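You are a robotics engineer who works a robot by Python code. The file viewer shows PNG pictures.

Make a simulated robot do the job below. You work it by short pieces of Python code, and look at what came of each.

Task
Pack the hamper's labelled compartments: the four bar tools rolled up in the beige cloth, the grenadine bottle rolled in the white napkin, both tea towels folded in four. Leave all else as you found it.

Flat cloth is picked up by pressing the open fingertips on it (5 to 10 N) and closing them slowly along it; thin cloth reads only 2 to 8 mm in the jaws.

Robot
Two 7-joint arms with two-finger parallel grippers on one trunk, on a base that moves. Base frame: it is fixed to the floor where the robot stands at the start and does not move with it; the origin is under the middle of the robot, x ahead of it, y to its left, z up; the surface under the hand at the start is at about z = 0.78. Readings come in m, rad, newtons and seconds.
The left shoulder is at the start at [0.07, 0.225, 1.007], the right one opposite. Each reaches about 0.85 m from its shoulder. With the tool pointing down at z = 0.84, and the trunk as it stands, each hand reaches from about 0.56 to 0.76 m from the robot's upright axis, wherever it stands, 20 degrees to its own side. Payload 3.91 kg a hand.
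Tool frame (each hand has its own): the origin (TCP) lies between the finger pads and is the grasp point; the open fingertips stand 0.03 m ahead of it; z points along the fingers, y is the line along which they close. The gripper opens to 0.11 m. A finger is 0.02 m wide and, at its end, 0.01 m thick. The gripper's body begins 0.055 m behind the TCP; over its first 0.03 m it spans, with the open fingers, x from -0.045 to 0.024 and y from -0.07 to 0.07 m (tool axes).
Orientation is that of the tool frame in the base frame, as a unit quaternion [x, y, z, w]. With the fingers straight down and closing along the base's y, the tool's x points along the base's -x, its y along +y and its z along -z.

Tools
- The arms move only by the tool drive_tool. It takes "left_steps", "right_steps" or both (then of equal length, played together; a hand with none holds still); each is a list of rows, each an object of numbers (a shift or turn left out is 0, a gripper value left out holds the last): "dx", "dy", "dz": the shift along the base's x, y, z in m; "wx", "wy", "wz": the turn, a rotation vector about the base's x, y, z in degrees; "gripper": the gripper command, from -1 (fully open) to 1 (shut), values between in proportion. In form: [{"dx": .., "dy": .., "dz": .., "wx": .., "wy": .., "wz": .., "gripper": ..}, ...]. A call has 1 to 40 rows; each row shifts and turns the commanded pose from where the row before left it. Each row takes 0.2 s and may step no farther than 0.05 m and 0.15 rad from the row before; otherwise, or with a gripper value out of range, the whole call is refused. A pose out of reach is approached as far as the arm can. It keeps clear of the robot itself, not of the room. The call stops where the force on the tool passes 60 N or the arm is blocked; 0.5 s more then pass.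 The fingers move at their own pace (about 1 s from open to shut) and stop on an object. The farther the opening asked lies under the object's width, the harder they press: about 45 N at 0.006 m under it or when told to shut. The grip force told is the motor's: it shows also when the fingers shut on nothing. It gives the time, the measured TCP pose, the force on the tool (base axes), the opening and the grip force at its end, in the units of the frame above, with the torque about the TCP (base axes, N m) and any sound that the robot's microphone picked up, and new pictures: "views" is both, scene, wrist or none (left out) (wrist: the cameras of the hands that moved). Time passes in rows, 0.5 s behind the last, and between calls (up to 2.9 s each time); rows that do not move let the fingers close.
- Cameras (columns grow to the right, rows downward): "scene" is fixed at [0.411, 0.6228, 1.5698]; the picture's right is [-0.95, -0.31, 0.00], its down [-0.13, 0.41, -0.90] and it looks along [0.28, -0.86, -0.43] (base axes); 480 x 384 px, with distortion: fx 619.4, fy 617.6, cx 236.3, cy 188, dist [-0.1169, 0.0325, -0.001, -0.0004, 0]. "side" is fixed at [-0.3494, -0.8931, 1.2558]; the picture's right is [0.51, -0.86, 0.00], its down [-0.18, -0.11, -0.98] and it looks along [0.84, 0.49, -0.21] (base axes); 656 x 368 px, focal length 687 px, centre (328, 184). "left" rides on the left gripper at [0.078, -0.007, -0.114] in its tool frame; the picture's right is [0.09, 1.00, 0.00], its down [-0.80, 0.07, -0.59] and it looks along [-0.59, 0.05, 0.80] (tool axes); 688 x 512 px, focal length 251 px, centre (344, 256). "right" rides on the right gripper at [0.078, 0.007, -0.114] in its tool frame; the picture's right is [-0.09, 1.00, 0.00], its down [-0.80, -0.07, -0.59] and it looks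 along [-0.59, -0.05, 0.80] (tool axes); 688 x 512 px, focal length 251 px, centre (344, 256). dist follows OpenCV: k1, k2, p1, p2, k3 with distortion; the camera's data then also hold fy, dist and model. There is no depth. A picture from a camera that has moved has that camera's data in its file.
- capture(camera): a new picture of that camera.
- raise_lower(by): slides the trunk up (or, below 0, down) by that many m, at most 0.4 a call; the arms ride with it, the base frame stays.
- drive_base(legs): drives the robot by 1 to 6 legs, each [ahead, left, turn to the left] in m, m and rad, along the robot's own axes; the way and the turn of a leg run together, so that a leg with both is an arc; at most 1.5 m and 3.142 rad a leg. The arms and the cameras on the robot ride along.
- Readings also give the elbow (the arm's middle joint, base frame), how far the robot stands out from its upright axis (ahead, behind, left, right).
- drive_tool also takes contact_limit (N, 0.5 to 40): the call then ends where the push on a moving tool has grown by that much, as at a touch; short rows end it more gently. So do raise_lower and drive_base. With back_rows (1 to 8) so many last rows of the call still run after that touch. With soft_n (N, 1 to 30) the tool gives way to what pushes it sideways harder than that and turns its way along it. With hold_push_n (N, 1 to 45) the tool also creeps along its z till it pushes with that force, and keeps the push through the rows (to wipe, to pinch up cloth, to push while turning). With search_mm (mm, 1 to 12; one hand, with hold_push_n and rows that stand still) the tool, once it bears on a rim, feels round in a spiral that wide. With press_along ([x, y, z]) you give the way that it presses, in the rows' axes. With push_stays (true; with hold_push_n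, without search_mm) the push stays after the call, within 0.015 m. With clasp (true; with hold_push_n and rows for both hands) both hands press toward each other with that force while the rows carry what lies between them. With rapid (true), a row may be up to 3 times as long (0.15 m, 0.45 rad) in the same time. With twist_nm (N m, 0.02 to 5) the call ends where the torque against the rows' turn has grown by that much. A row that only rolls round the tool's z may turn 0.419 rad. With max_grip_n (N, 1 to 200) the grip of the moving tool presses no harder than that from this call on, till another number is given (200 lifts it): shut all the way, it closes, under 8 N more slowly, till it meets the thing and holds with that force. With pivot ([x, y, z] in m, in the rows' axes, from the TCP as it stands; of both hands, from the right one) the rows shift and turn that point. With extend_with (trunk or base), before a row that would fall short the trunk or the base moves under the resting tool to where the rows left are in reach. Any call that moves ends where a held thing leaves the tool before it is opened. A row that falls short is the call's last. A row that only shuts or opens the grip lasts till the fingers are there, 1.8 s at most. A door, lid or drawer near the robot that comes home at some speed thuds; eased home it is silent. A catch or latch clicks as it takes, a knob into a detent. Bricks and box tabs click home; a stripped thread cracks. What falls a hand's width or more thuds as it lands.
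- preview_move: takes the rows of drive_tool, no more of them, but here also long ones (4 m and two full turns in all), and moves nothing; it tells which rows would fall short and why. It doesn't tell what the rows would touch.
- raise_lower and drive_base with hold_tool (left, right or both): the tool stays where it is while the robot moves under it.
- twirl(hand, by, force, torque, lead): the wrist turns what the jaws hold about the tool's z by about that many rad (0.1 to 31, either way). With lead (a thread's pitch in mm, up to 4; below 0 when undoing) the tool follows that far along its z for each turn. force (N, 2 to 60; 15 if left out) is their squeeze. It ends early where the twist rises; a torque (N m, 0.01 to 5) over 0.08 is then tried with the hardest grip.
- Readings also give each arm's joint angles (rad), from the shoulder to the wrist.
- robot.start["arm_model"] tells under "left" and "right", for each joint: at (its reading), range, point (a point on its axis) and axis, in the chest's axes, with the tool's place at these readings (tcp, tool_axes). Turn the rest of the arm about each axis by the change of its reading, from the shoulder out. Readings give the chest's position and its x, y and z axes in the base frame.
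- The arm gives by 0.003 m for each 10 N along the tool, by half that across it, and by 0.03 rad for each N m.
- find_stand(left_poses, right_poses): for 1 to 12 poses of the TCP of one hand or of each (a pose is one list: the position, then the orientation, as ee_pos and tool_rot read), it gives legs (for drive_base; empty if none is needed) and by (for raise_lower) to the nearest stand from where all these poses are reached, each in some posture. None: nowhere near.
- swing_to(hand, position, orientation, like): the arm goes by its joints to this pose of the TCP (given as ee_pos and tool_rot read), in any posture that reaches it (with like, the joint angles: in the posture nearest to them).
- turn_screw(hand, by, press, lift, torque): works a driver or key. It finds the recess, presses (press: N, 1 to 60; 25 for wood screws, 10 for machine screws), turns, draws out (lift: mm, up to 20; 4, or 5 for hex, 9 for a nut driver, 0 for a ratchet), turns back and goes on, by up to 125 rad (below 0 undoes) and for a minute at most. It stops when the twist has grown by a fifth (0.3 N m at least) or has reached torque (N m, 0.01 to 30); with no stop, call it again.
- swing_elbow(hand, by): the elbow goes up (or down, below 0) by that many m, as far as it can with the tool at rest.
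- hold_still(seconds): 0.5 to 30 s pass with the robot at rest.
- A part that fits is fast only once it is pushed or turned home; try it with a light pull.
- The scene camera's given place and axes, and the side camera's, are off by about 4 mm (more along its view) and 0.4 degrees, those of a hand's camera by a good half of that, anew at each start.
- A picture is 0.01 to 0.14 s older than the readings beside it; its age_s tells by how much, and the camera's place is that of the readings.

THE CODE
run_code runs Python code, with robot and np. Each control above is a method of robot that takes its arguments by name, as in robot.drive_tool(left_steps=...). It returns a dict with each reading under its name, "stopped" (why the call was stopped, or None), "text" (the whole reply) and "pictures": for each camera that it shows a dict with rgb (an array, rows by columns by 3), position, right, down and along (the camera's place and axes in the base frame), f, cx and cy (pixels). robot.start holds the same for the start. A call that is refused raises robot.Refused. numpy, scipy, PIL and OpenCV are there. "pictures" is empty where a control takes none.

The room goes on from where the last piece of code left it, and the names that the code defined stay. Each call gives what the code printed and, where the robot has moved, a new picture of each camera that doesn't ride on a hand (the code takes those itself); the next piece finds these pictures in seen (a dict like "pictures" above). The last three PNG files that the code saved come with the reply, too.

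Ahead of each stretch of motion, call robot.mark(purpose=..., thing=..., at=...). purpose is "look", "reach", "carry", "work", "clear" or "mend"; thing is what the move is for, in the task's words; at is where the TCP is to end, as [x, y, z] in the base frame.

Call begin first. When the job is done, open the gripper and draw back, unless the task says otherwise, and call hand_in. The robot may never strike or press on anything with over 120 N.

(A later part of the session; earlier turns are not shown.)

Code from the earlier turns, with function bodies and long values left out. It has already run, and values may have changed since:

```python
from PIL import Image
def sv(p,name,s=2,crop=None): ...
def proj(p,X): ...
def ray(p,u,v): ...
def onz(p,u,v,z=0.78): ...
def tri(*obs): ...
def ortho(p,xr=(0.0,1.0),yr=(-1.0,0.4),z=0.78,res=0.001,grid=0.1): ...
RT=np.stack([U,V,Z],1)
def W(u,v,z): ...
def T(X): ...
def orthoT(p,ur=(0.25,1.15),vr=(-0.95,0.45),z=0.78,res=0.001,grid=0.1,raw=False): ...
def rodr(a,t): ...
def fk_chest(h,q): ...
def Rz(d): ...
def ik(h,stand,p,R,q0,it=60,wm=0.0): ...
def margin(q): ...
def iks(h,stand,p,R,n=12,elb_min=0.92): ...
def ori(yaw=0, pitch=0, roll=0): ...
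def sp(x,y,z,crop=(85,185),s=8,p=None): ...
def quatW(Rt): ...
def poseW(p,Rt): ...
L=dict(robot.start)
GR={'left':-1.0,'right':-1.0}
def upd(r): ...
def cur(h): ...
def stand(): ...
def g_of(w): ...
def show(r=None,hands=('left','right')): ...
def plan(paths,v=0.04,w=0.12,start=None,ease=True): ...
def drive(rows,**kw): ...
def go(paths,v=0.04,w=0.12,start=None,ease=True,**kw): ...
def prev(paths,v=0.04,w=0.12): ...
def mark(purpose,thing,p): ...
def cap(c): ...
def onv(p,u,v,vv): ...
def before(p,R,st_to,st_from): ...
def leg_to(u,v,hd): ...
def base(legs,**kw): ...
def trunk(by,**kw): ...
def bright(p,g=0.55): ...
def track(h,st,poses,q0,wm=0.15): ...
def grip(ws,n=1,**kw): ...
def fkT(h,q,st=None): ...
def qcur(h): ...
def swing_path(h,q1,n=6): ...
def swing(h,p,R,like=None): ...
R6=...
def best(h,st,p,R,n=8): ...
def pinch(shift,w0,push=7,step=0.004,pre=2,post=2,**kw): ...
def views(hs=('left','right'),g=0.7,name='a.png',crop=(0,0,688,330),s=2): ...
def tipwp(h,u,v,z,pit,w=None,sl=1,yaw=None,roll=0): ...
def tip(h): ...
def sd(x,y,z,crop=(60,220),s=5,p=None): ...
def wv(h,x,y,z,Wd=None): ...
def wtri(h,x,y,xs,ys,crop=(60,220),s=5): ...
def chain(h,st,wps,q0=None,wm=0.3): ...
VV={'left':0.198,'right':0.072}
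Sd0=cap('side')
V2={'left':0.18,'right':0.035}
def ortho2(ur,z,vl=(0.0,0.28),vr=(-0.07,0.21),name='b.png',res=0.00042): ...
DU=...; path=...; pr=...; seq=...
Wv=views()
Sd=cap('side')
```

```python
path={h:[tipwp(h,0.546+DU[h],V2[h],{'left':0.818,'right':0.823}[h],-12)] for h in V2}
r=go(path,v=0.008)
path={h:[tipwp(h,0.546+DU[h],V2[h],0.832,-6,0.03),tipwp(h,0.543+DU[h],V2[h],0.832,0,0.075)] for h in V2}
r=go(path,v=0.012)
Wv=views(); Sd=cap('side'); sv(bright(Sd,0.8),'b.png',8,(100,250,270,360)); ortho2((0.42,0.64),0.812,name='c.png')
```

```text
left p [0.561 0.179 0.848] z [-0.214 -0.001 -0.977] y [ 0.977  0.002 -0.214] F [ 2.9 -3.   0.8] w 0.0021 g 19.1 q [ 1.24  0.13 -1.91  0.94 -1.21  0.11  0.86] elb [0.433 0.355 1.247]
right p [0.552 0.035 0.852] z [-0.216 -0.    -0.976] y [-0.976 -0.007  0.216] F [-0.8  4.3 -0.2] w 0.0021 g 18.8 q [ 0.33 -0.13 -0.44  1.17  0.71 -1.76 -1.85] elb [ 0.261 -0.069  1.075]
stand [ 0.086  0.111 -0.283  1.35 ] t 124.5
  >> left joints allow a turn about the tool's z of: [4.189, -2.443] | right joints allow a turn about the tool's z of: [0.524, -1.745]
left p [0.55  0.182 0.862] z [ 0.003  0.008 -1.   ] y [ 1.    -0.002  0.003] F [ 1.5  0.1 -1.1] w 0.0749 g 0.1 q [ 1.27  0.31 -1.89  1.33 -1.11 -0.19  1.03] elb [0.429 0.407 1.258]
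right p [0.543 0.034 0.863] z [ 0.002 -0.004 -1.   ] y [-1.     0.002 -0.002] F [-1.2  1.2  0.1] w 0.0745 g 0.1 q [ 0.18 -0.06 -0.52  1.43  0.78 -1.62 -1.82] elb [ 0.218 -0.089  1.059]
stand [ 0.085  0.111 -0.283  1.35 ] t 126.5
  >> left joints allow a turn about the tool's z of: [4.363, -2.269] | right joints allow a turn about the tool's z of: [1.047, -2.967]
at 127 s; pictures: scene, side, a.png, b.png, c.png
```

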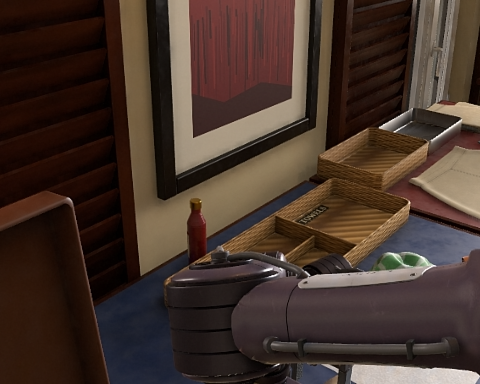

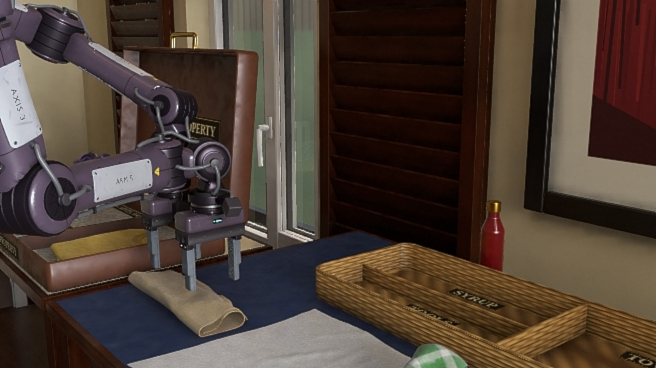

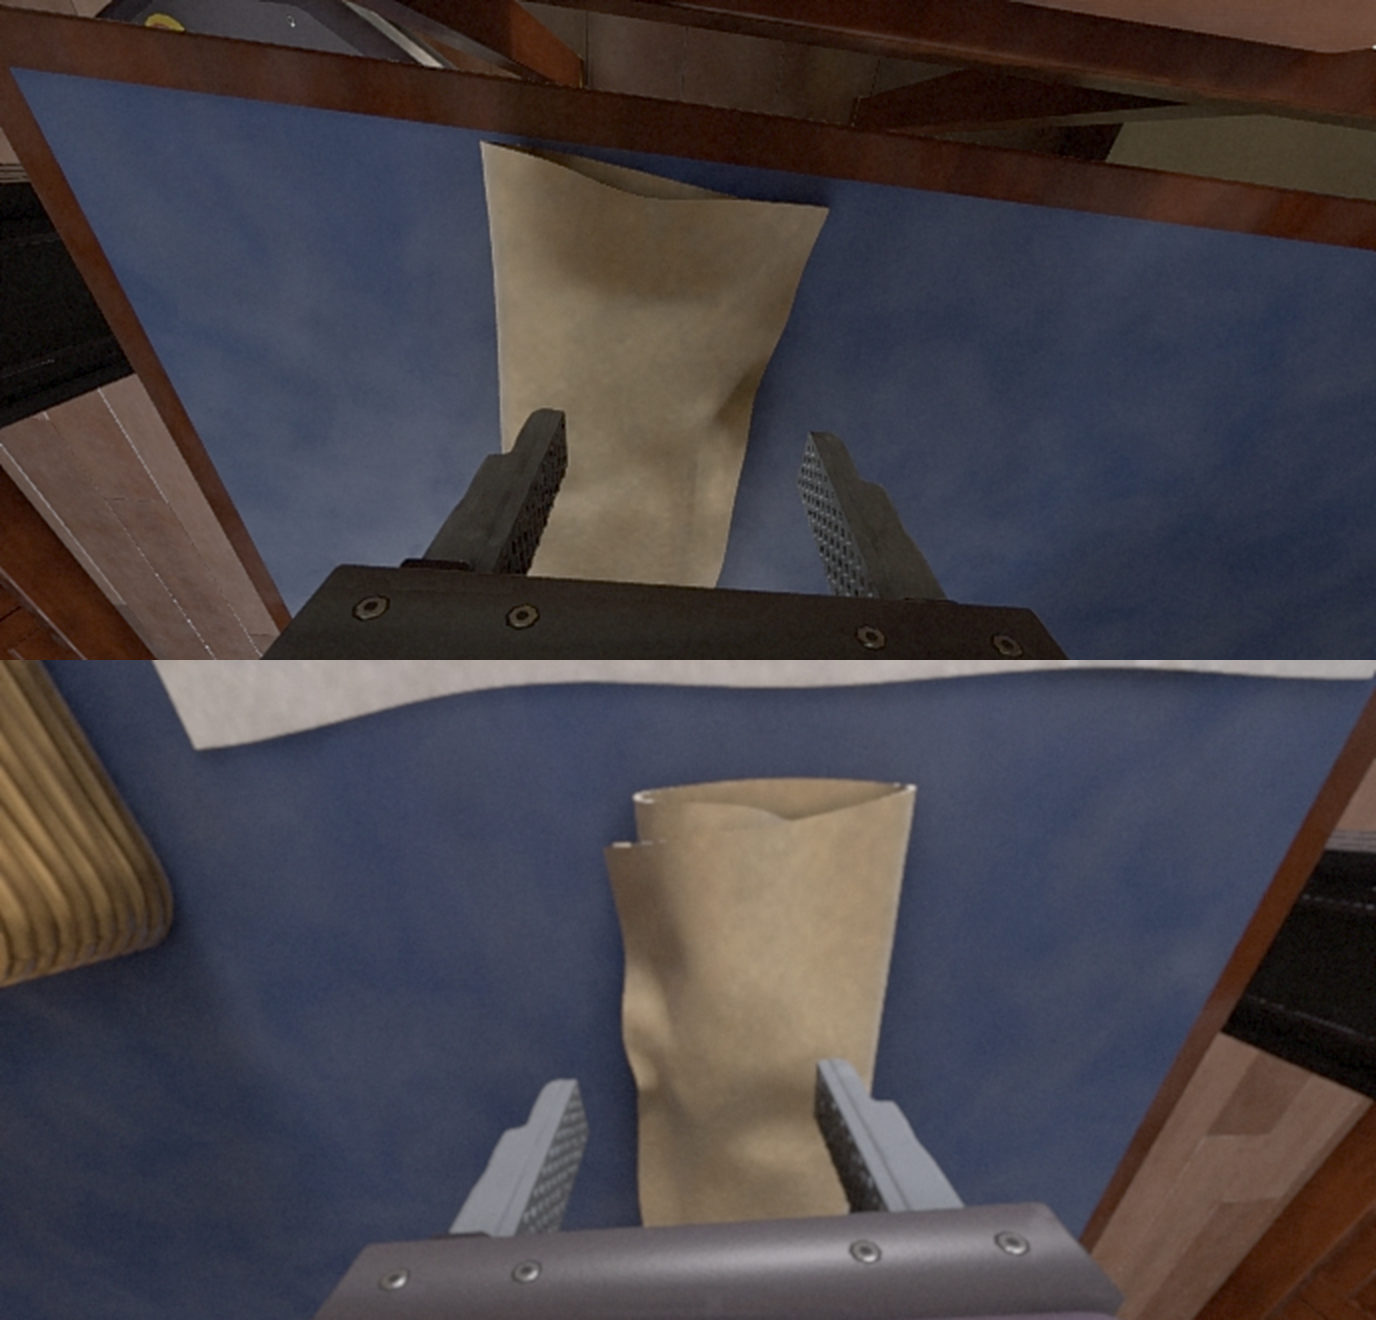

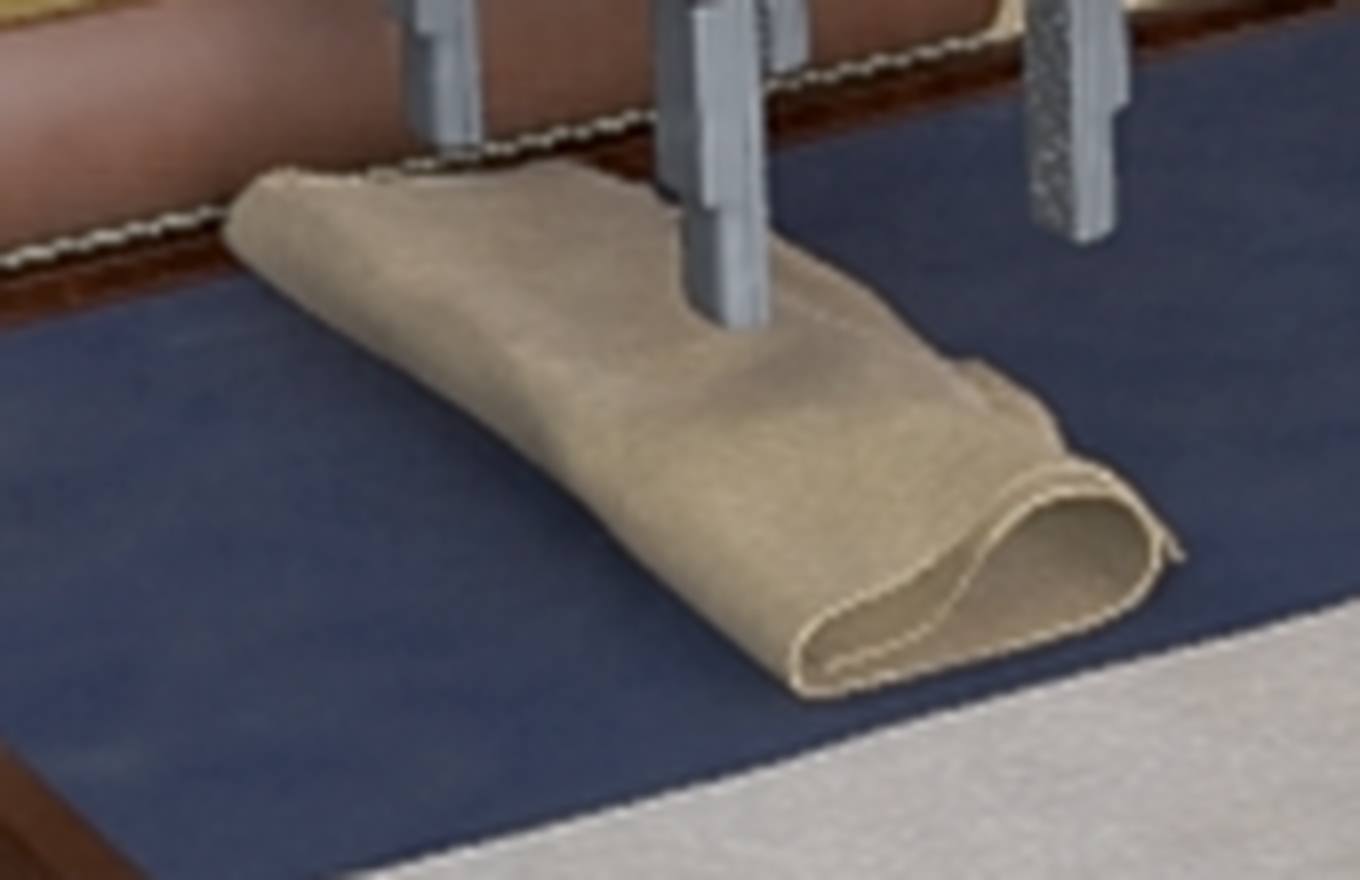

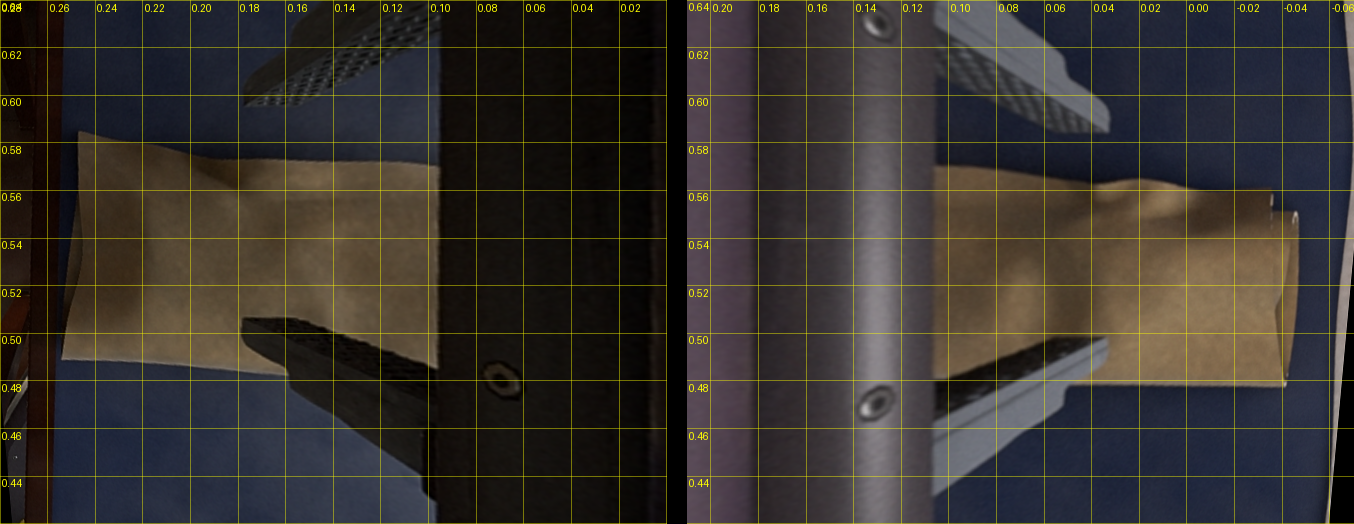

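```python
V3={'left':0.178,'right':0.045}; UC={'left':0.523,'right':0.516}
path={h:[tipwp(h,UC[h],V3[h],0.822,0,0.092),tipwp(h,UC[h],V3[h],0.7845,0,None,1.5)] for h in V3}
mark('reach','roll of bar tools',path['right'][-1][0])
pr=prev(path,v=0.014)
if 'every row' in pr['text']: r=go(path,v=0.014)
Sd=cap('side'); sv(bright(Sd,0.8),'c.png',8,(100,250,270,360))
if not r['stopped']:
    rows={h:[] for h in V3}
    for h,du in (('left',-0.010),('right',-0.002)):
        for w in (0.082,0.072,0.062,0.052,0.04,0.02):
            d=RT@np.array([du/6,0,0]); rows[h].append({'dx':float(d[0]),'dy':float(d[1]),'gripper':g_of(w)})
        rows[h]+= [{'dx':0.0}]*2
    r=drive(rows,max_grip_n=15); show(r)
Wv=views(); Sd=cap('side'); sv(bright(Sd,0.8),'b.png',8,(100,250,270,360))
```

```text
rows 9
every row is in reach
left p [0.523 0.178 0.815] z [ 0.006  0.001 -1.   ] y [ 1.    -0.002  0.006] F [0.7 0.1 0.3] w 0.0917 g 0.0 q [ 1.18  0.28 -1.95  1.3  -1.   -0.24  1.02] elb [0.421 0.4   1.233]
right p [0.516 0.045 0.814] z [ 0.002 -0.001 -1.   ] y [-1.     0.002 -0.002] F [-1.6  0.5  0.7] w 0.0914 g 0.0 q [ 0.08 -0.12 -0.47  1.37  0.72 -1.46 -1.81] elb [ 0.189 -0.069  1.056]
stand [ 0.085  0.111 -0.283  1.35 ] t 128.7
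  >> left joints allow a turn about the tool's z of: [4.363, -4.887] | right joints allow a turn about the tool's z of: [0.0, -4.363]
left p [0.513 0.178 0.815] z [-0.     0.003 -1.   ] y [ 1.     0.005 -0.   ] F [ 2.  -0.6  1. ] w 0.0651 g 0.2 q [ 1.18  0.3  -1.95  1.33 -1.01 -0.26  1.04] elb [0.419 0.404 1.232]
right p [0.514 0.045 0.814] z [ 0.002  0.003 -1.   ] y [-1.    -0.001 -0.002] F [-0.8  1.   1.6] w 0.0686 g 4.7 q [ 0.07 -0.12 -0.47  1.37  0.72 -1.46 -1.81] elb [ 0.188 -0.069  1.056]
stand [ 0.085  0.111 -0.283  1.35 ] t 130.9
  >> left joints allow a turn about the tool's z of: [4.363, -4.887] | right joints allow a turn about the tool's z of: [0.0, -4.363]
at 132 s; pictures: scene, side, c.png, a.png, b.png
```

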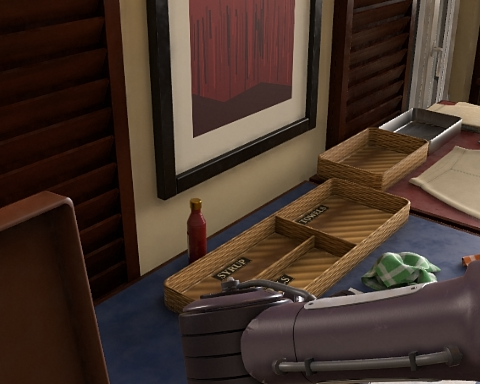

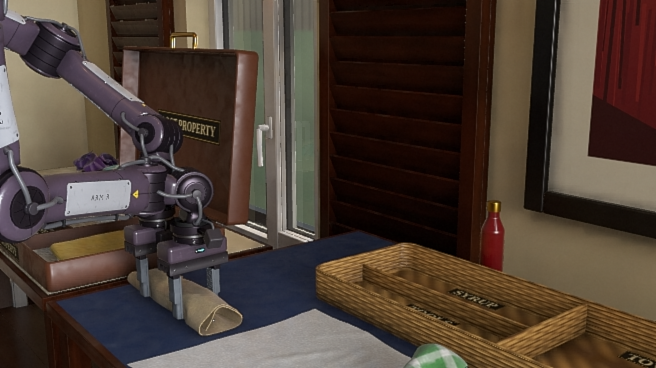

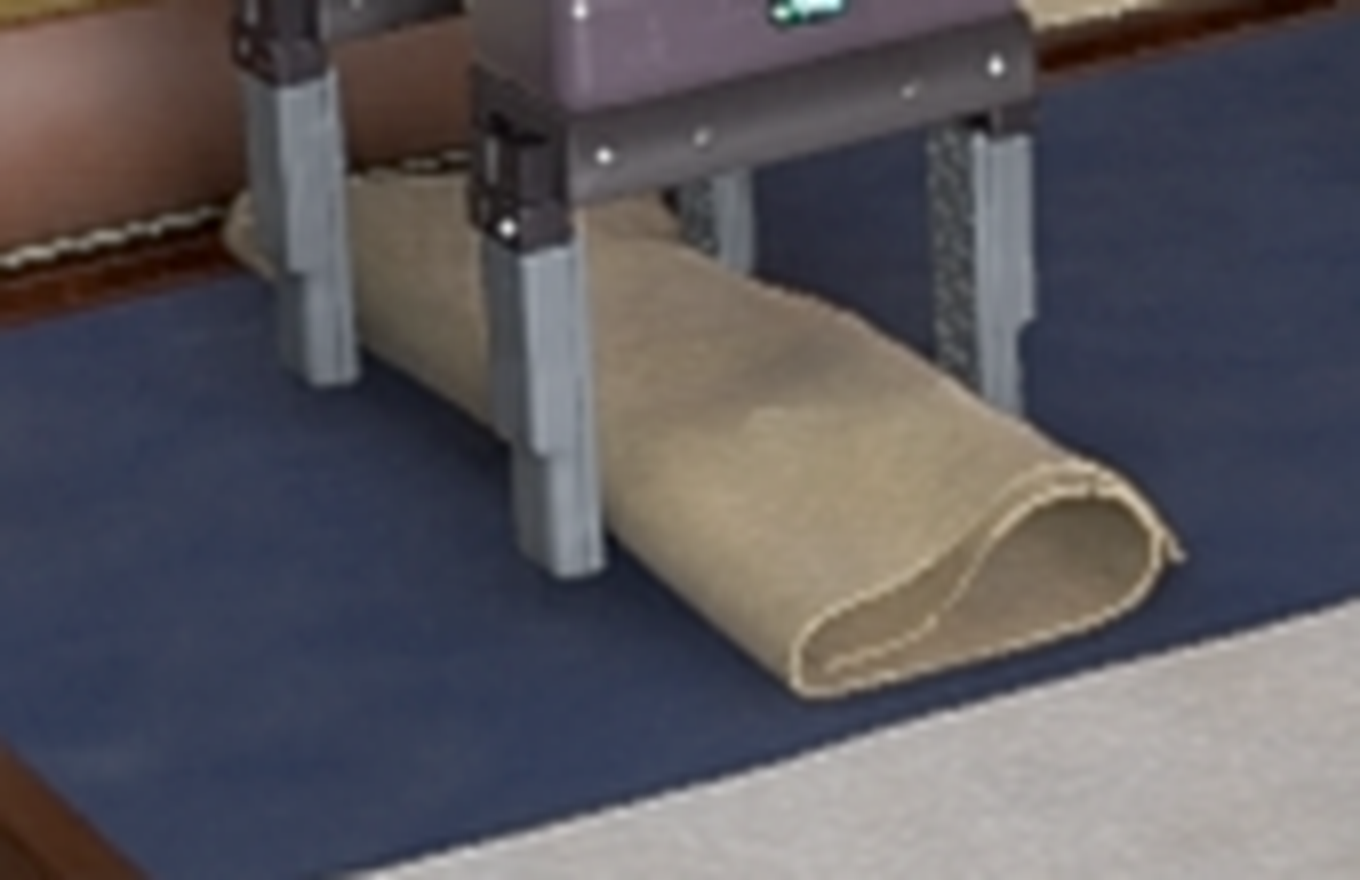

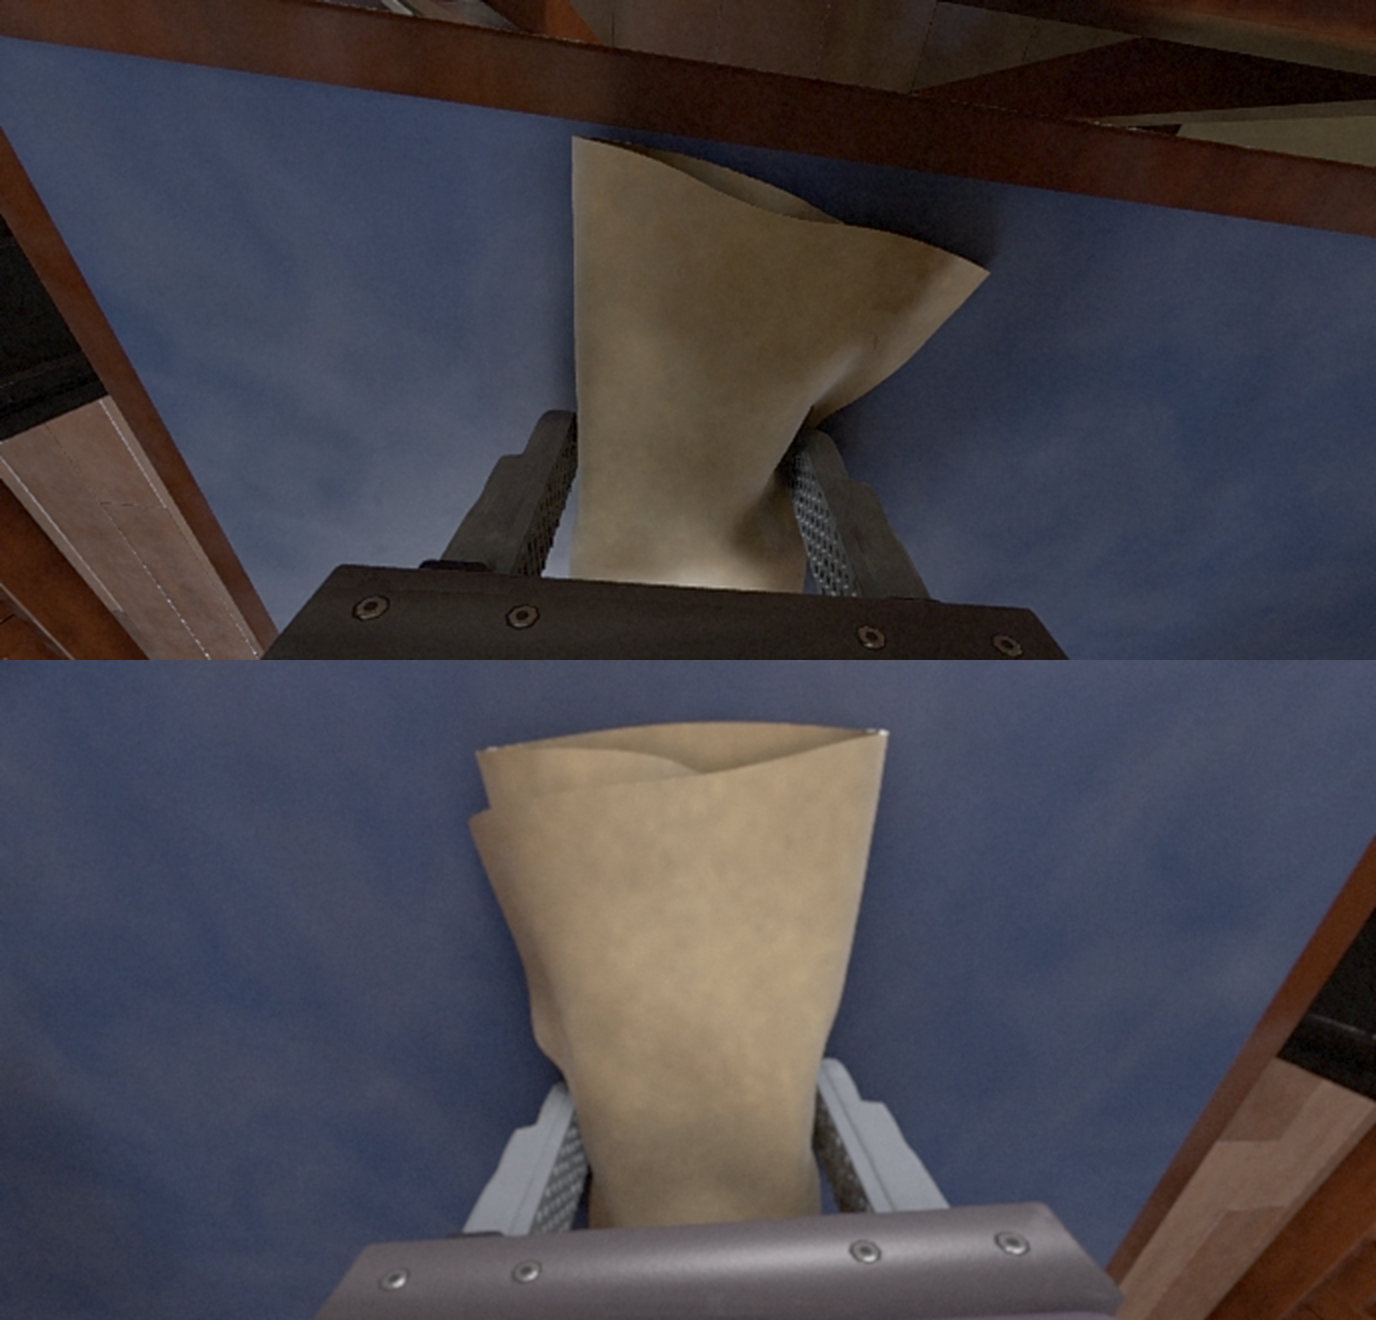

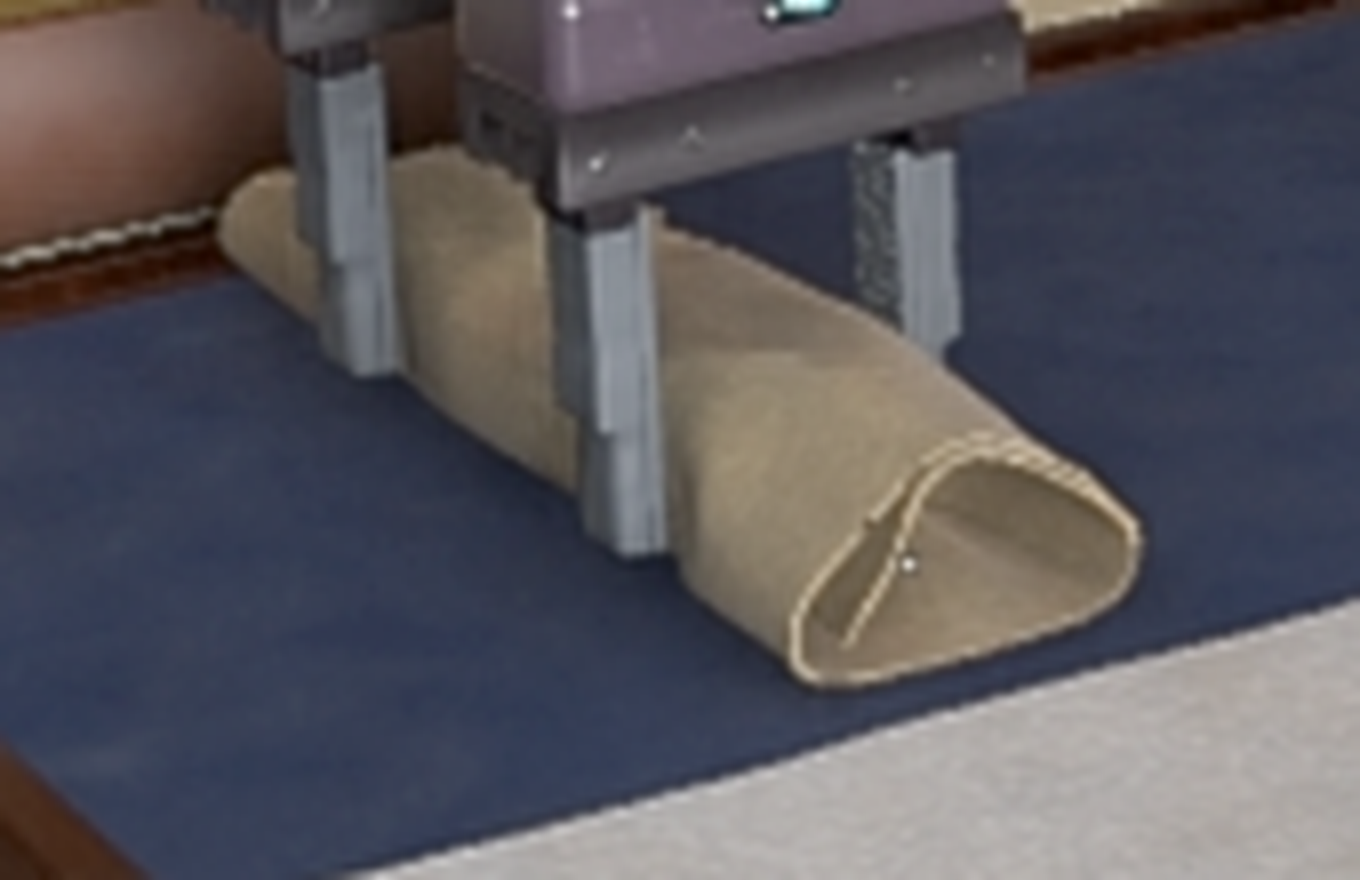

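```python
r=robot.capture(camera='side'); print(r['text']); upd(r); show()
print(GR)
Wv=views(); Sd=r['pictures']['side']; sv(bright(Sd,0.8),'b.png',8,(100,250,270,360))
```

```text
taken
left p [0.513 0.178 0.815] z [-0.     0.003 -1.   ] y [ 1.     0.005 -0.   ] F [ 2.  -0.6  1. ] w 0.0651 g 0.2 q [ 1.18  0.3  -1.95  1.33 -1.01 -0.26  1.04] elb [0.419 0.404 1.232]
right p [0.514 0.045 0.814] z [ 0.002  0.003 -1.   ] y [-1.    -0.001 -0.002] F [-0.8  1.   1.6] w 0.0686 g 4.7 q [ 0.07 -0.12 -0.47  1.37  0.72 -1.46 -1.81] elb [ 0.188 -0.069  1.056]
stand [ 0.085  0.111 -0.283  1.35 ] t 130.9
{'left': 0.6363636363636364, 'right': 0.6363636363636364}
at 135 s; pictures: a.png, b.png
```

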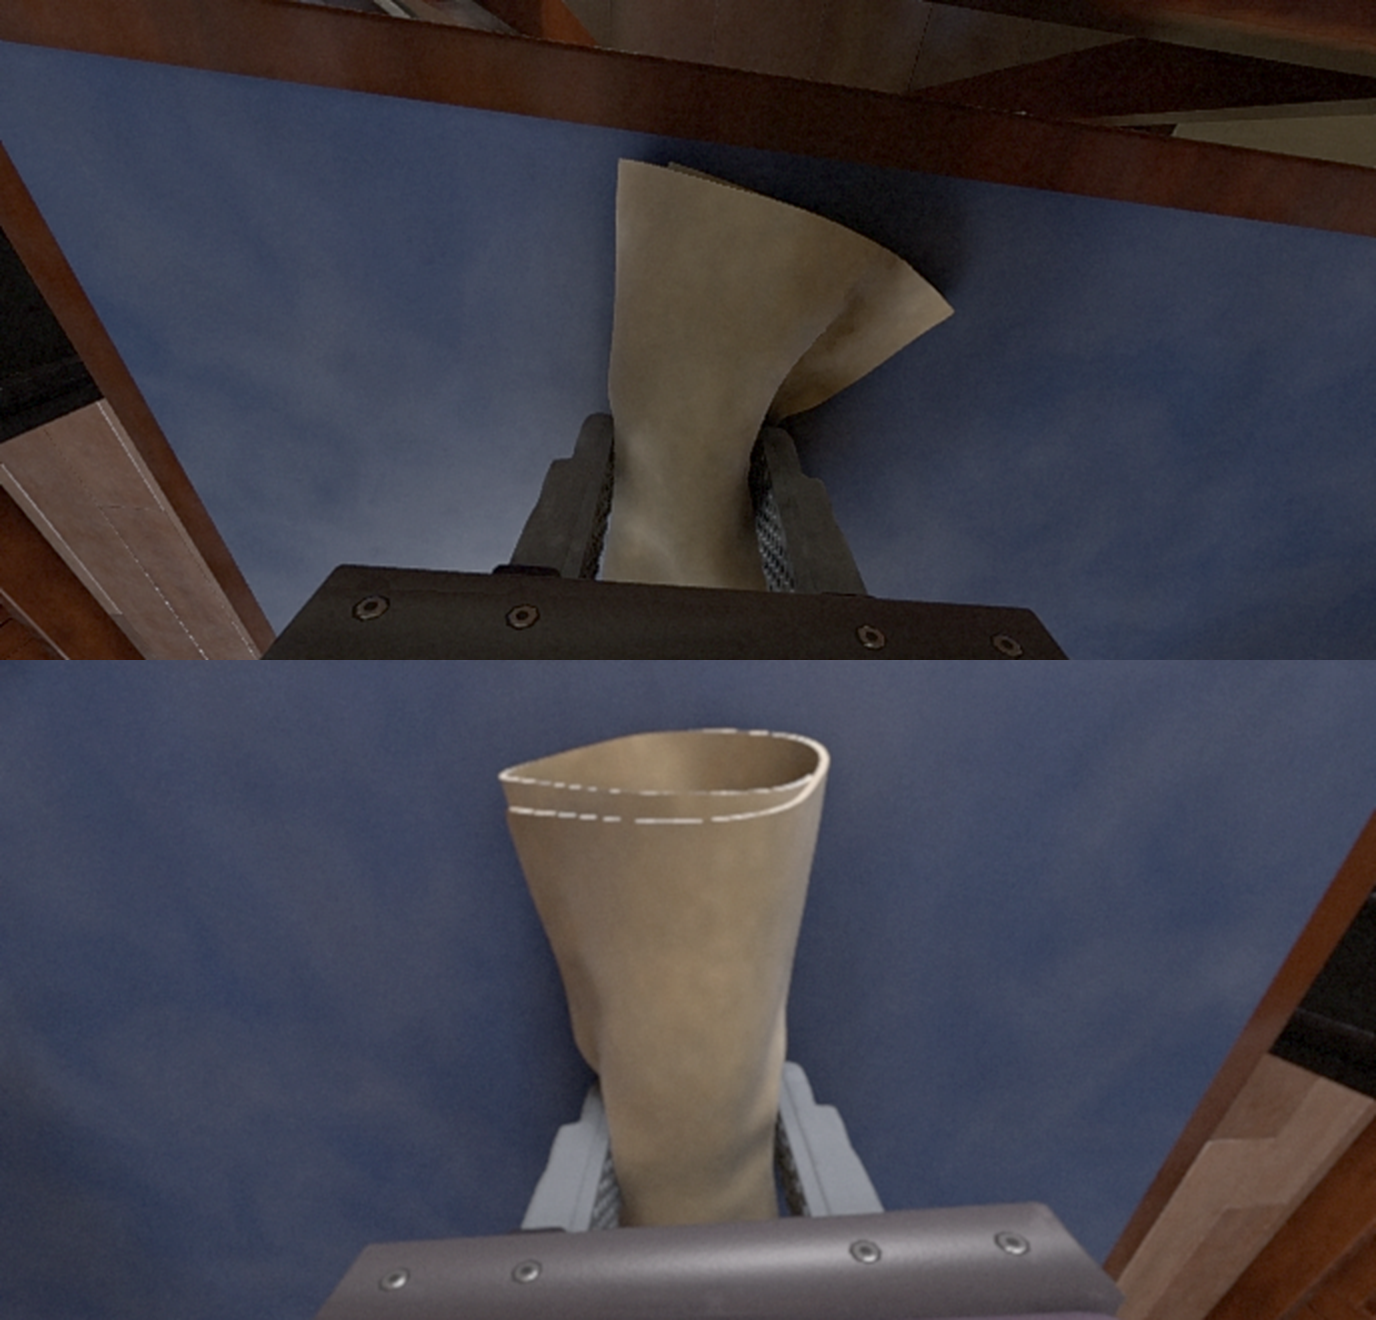

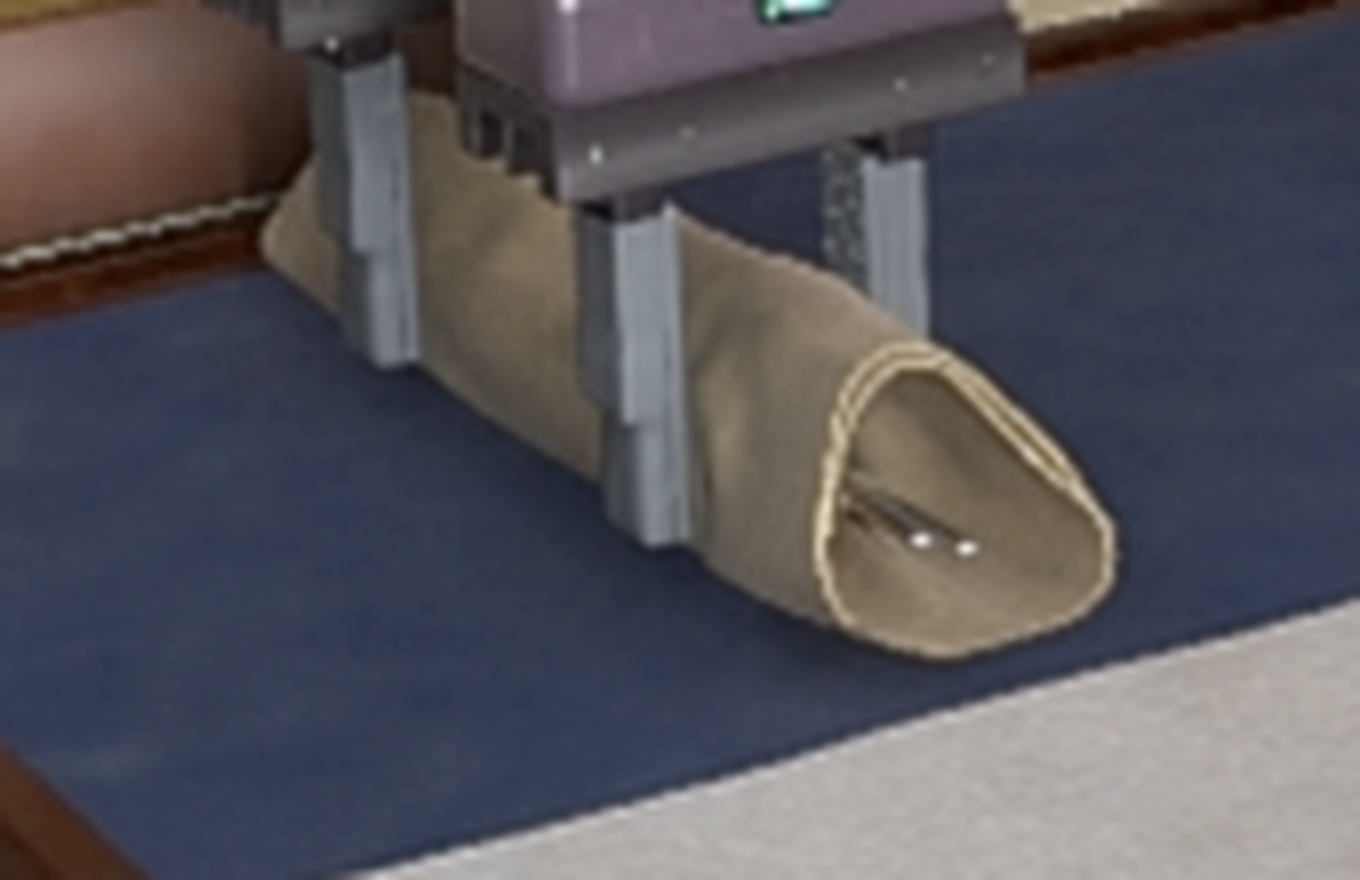

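```python
mark('carry','roll of bar tools',(0.775,-0.285,0.82))
r=grip({'left':0.0,'right':0.0},max_grip_n=20)
pl,pr_=tip('left'),tip('right')
path={'left':[tipwp('left',pl[0],pl[1],0.80,0,None,1.6),tipwp('left',pl[0]+0.02,pl[1]-0.01,0.875,2)],'right':[tipwp('right',pr_[0],pr_[1],0.80,0,None,1.6),tipwp('right',pr_[0]+0.02,pr_[1]-0.01,0.875,2)]}
r=go(path,v=0.018)
Wv=views(); Sd=cap('side'); sv(bright(Sd,0.8),'b.png',6,(80,200,300,360))
for z in (0.12,0.17,0.22): print(z,T(onz(R6,985/2,392/2,z)))
```

```text
left p [0.514 0.179 0.815] z [ 0.006  0.005 -1.   ] y [1.    0.011 0.006] F [ 5.2  0.8 -0.4] w 0.0416 g 16.4 q [ 1.18  0.3  -1.94  1.32 -1.01 -0.26  1.04] elb [0.418 0.403 1.231]
right p [0.512 0.045 0.817] z [-0.01   0.007 -1.   ] y [-1.     0.011  0.01 ] F [-8.   0.7  9.4] w 0.0385 g 14.6 q [ 0.08 -0.12 -0.47  1.38  0.72 -1.48 -1.8 ] elb [ 0.189 -0.071  1.056]
stand [ 0.083  0.112 -0.283  1.35 ] t 136.2
  >> left joints allow a turn about the tool's z of: [4.363, -4.887] | right joints allow a turn about the tool's z of: [0.0, -4.363]
left p [0.533 0.168 0.905] z [ 0.025 -0.003 -1.   ] y [ 1.    -0.004  0.025] F [ 1.2  1.3 -3.5] w 0.0392 g 16.7 q [ 1.34  0.35 -1.86  1.5  -1.18 -0.22  1.15] elb [0.431 0.418 1.278]
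right p [0.533 0.035 0.901] z [ 0.045 -0.002 -0.999] y [-0.999 -0.011 -0.045] F [-3.1 -0.4  0.2] w 0.0343 g 16.6 q [ 0.19  0.05 -0.65  1.59  0.87 -1.73 -1.82] elb [ 0.22  -0.118  1.058]
stand [ 0.085  0.111 -0.283  1.349] t 138.4
  >> left joints allow a turn about the tool's z of: [4.538, -1.92] | right joints allow a turn about the tool's z of: [1.047, -2.443]
0.12 [-0.089 -0.079  0.12 ]
0.17 [-0.059 -0.103  0.17 ]
0.22 [-0.029 -0.127  0.22 ]
at 139 s; pictures: scene, side, a.png, b.png
```

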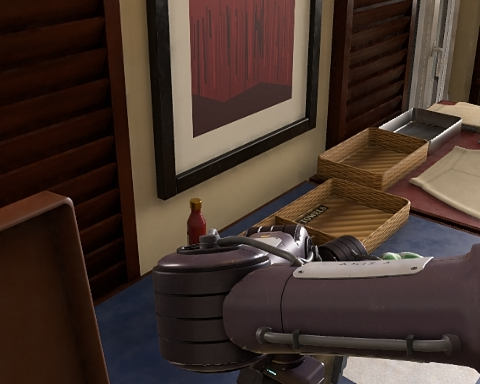

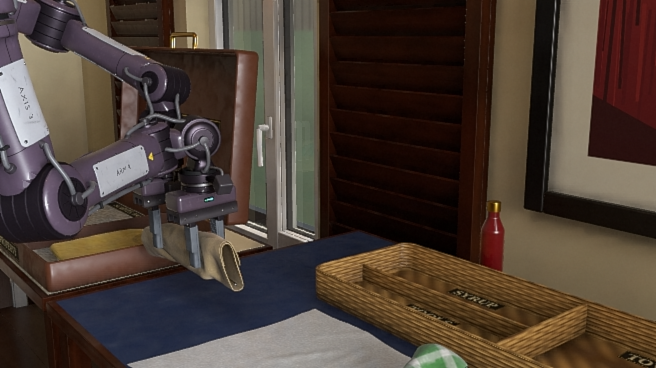

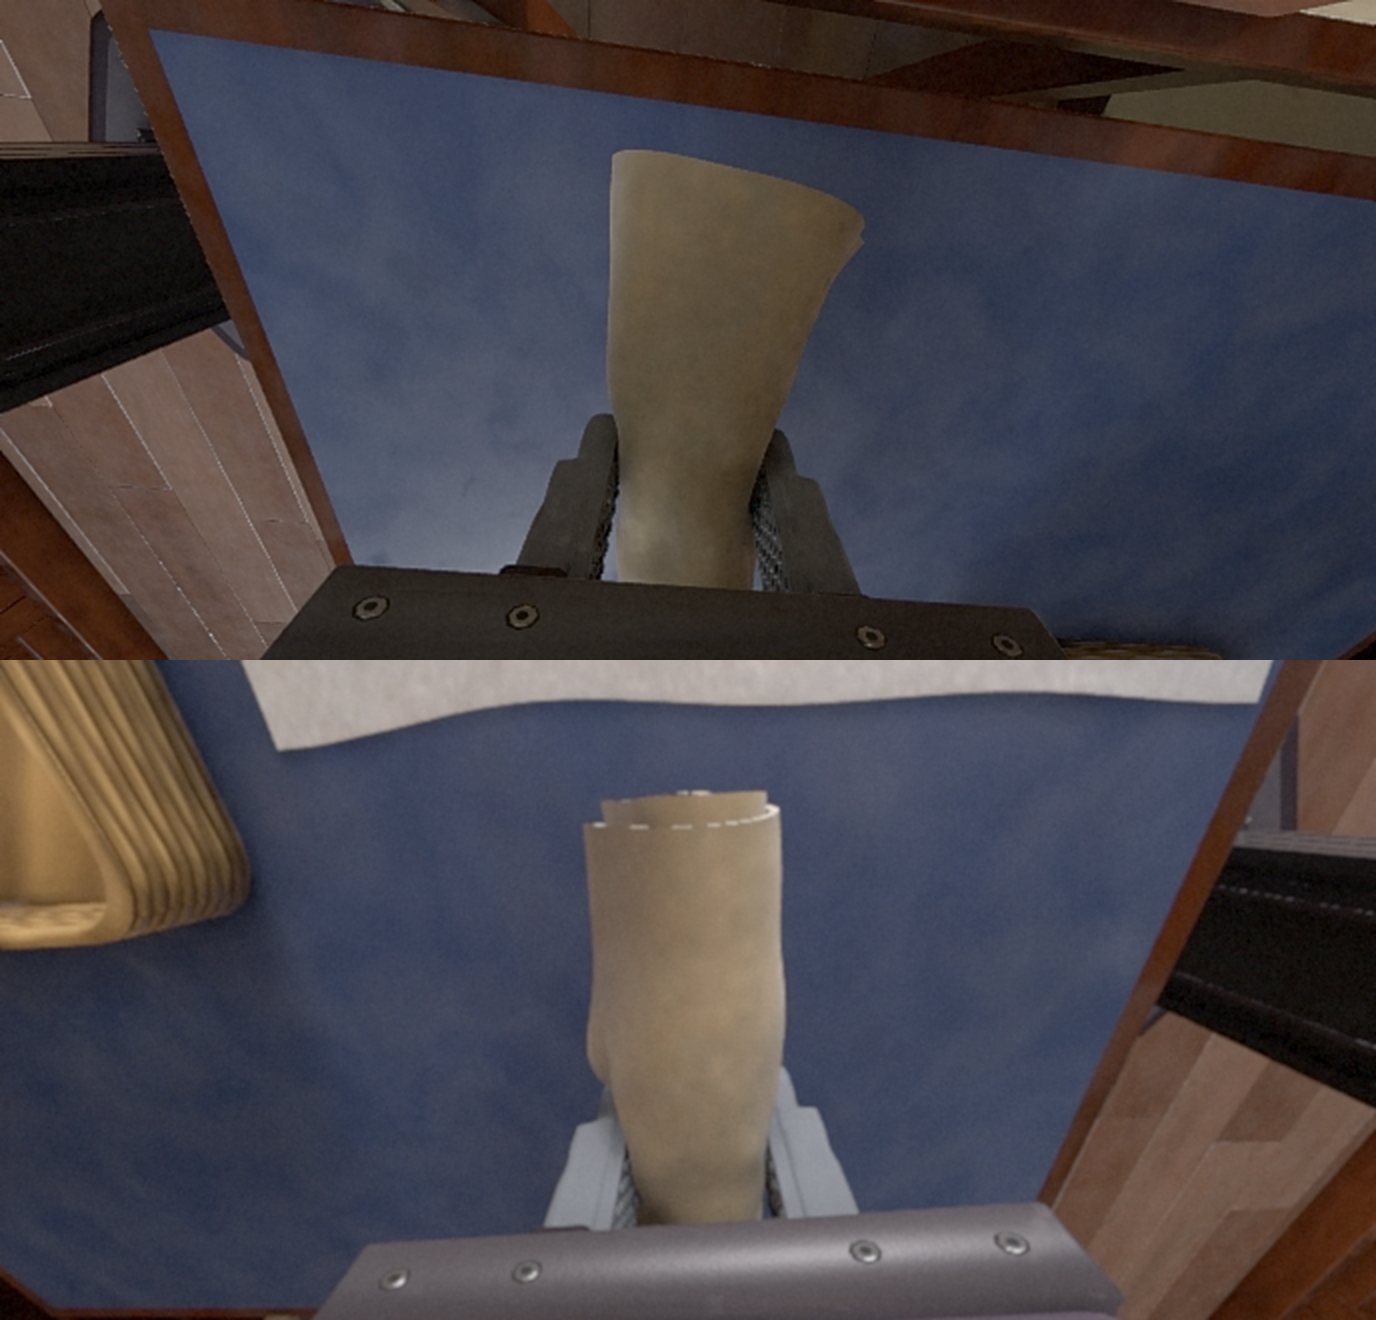

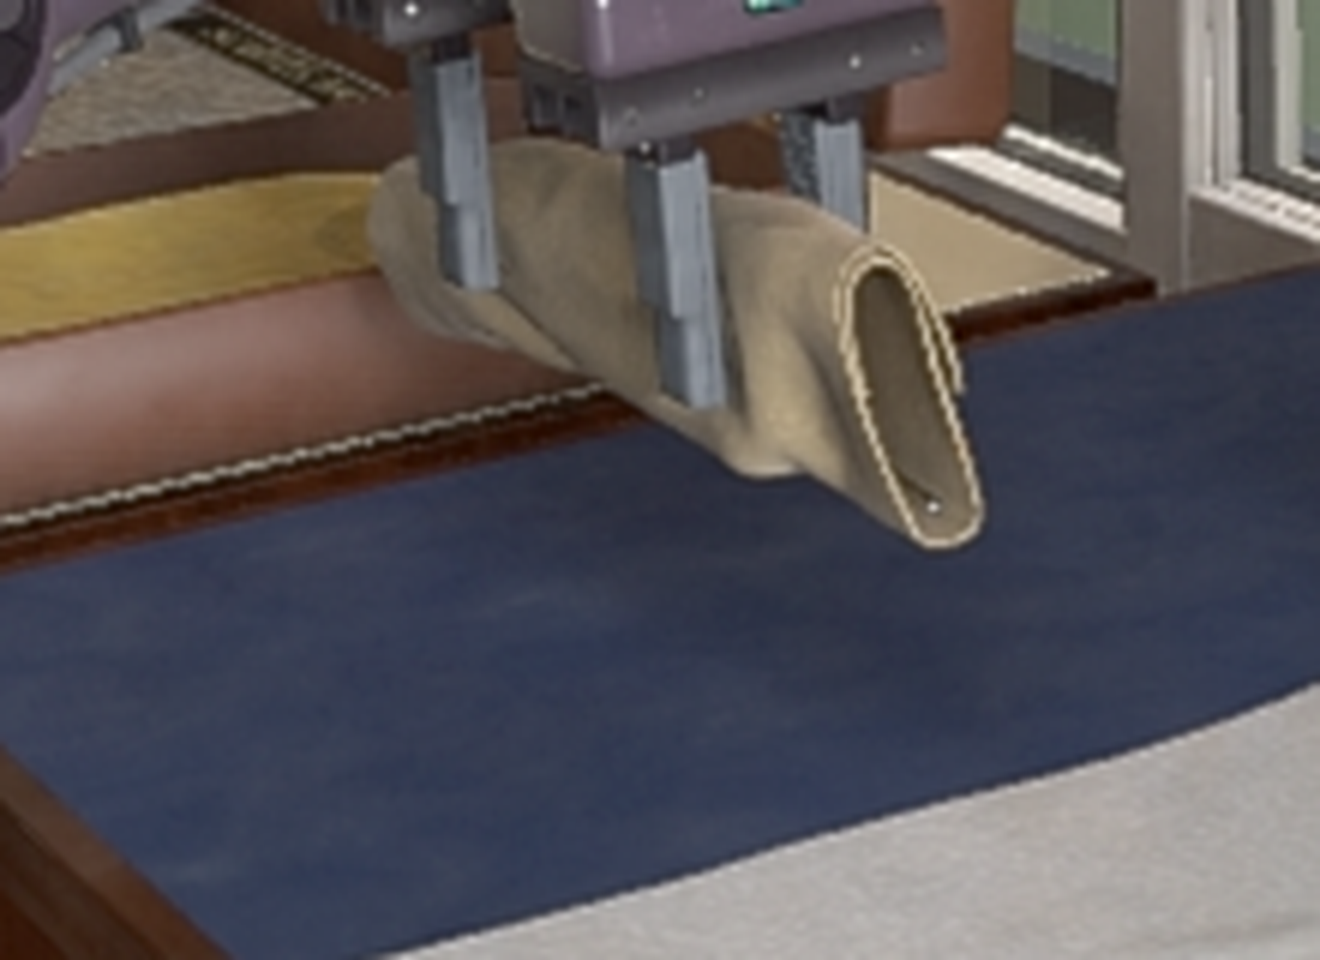

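```python
mark('carry','roll of bar tools',(0.775,-0.285,0.82))
r=base([leg_to(0.205,-0.165,0)])
pl,pr_=tip('left'),tip('right'); dv=pl[1]-pr_[1]; print(pl,pr_)
VL=-0.150
path={'left':[tipwp('left',0.70,VL+0.02,0.89,4),tipwp('left',0.775,VL,0.885,6)],'right':[tipwp('right',0.70,VL-dv+0.02,0.89,4),tipwp('right',0.775,VL-dv,0.885,6)]}
full={h:path[h]+[tipwp(h,0.777,VL-(dv if h=='right' else 0),0.795,6)] for h in path}
pr=prev(full,v=0.025)
if 'every row' in pr['text'] and not r['stopped']: r=go(path,v=0.025)
Wv=views(); Sd=cap('side'); sv(bright(Sd,0.8),'b.png',4,(260,150,620,368)); ortho2((0.66,0.92),0.842,vl=(-0.26,0.02),vr=(-0.47,-0.19),name='c.png')
```

```text
left p [ 0.656 -0.104  0.904] z [ 0.034 -0.004 -0.999] y [0.999 0.011 0.034] F [ 1.6 -0.9 -2.1] w 0.0357 g 17.7 q [ 1.34  0.35 -1.86  1.52 -1.17 -0.23  1.16] elb [0.552 0.145 1.277]
right p [ 0.659 -0.237  0.901] z [ 0.045 -0.002 -0.999] y [-0.999 -0.024 -0.045] F [-0.7  0.4 -1.3] w 0.0343 g 16.5 q [ 0.19  0.05 -0.65  1.59  0.87 -1.73 -1.82] elb [ 0.348 -0.395  1.058]
stand [ 0.211 -0.168  0.233  1.349] t 149.7
[0.1325, -0.2267, -0.345] [0.52, 0.26, 0.38, 0.29]
[ 0.657 -0.105  0.874] [ 0.66  -0.237  0.872]
rows 11
every row is in reach
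left p [ 0.772 -0.15   0.915] z [ 0.106 -0.002 -0.994] y [ 0.994 -0.004  0.106] F [-0.3 -0.9 -2.3] w 0.0357 g 17.5 q [ 1.36  0.05 -1.85  0.95 -1.14 -0.1   0.91] elb [0.566 0.056 1.281]
right p [ 0.772 -0.283  0.914] z [ 0.103  0.004 -0.995] y [-0.995 -0.    -0.103] F [-1.1  1.4  0.1] w 0.0343 g 16.6 q [ 0.4  -0.09 -0.34  1.29  0.7  -1.6  -1.92] elb [ 0.409 -0.359  1.082]
stand [ 0.212 -0.169  0.233  1.349] t 152.4
  >> left joints allow a turn about the tool's z of: [4.363, -4.189] | right joints allow a turn about the tool's z of: [0.873, -3.491]
at 152 s; pictures: scene, side, a.png, b.png, c.png
```

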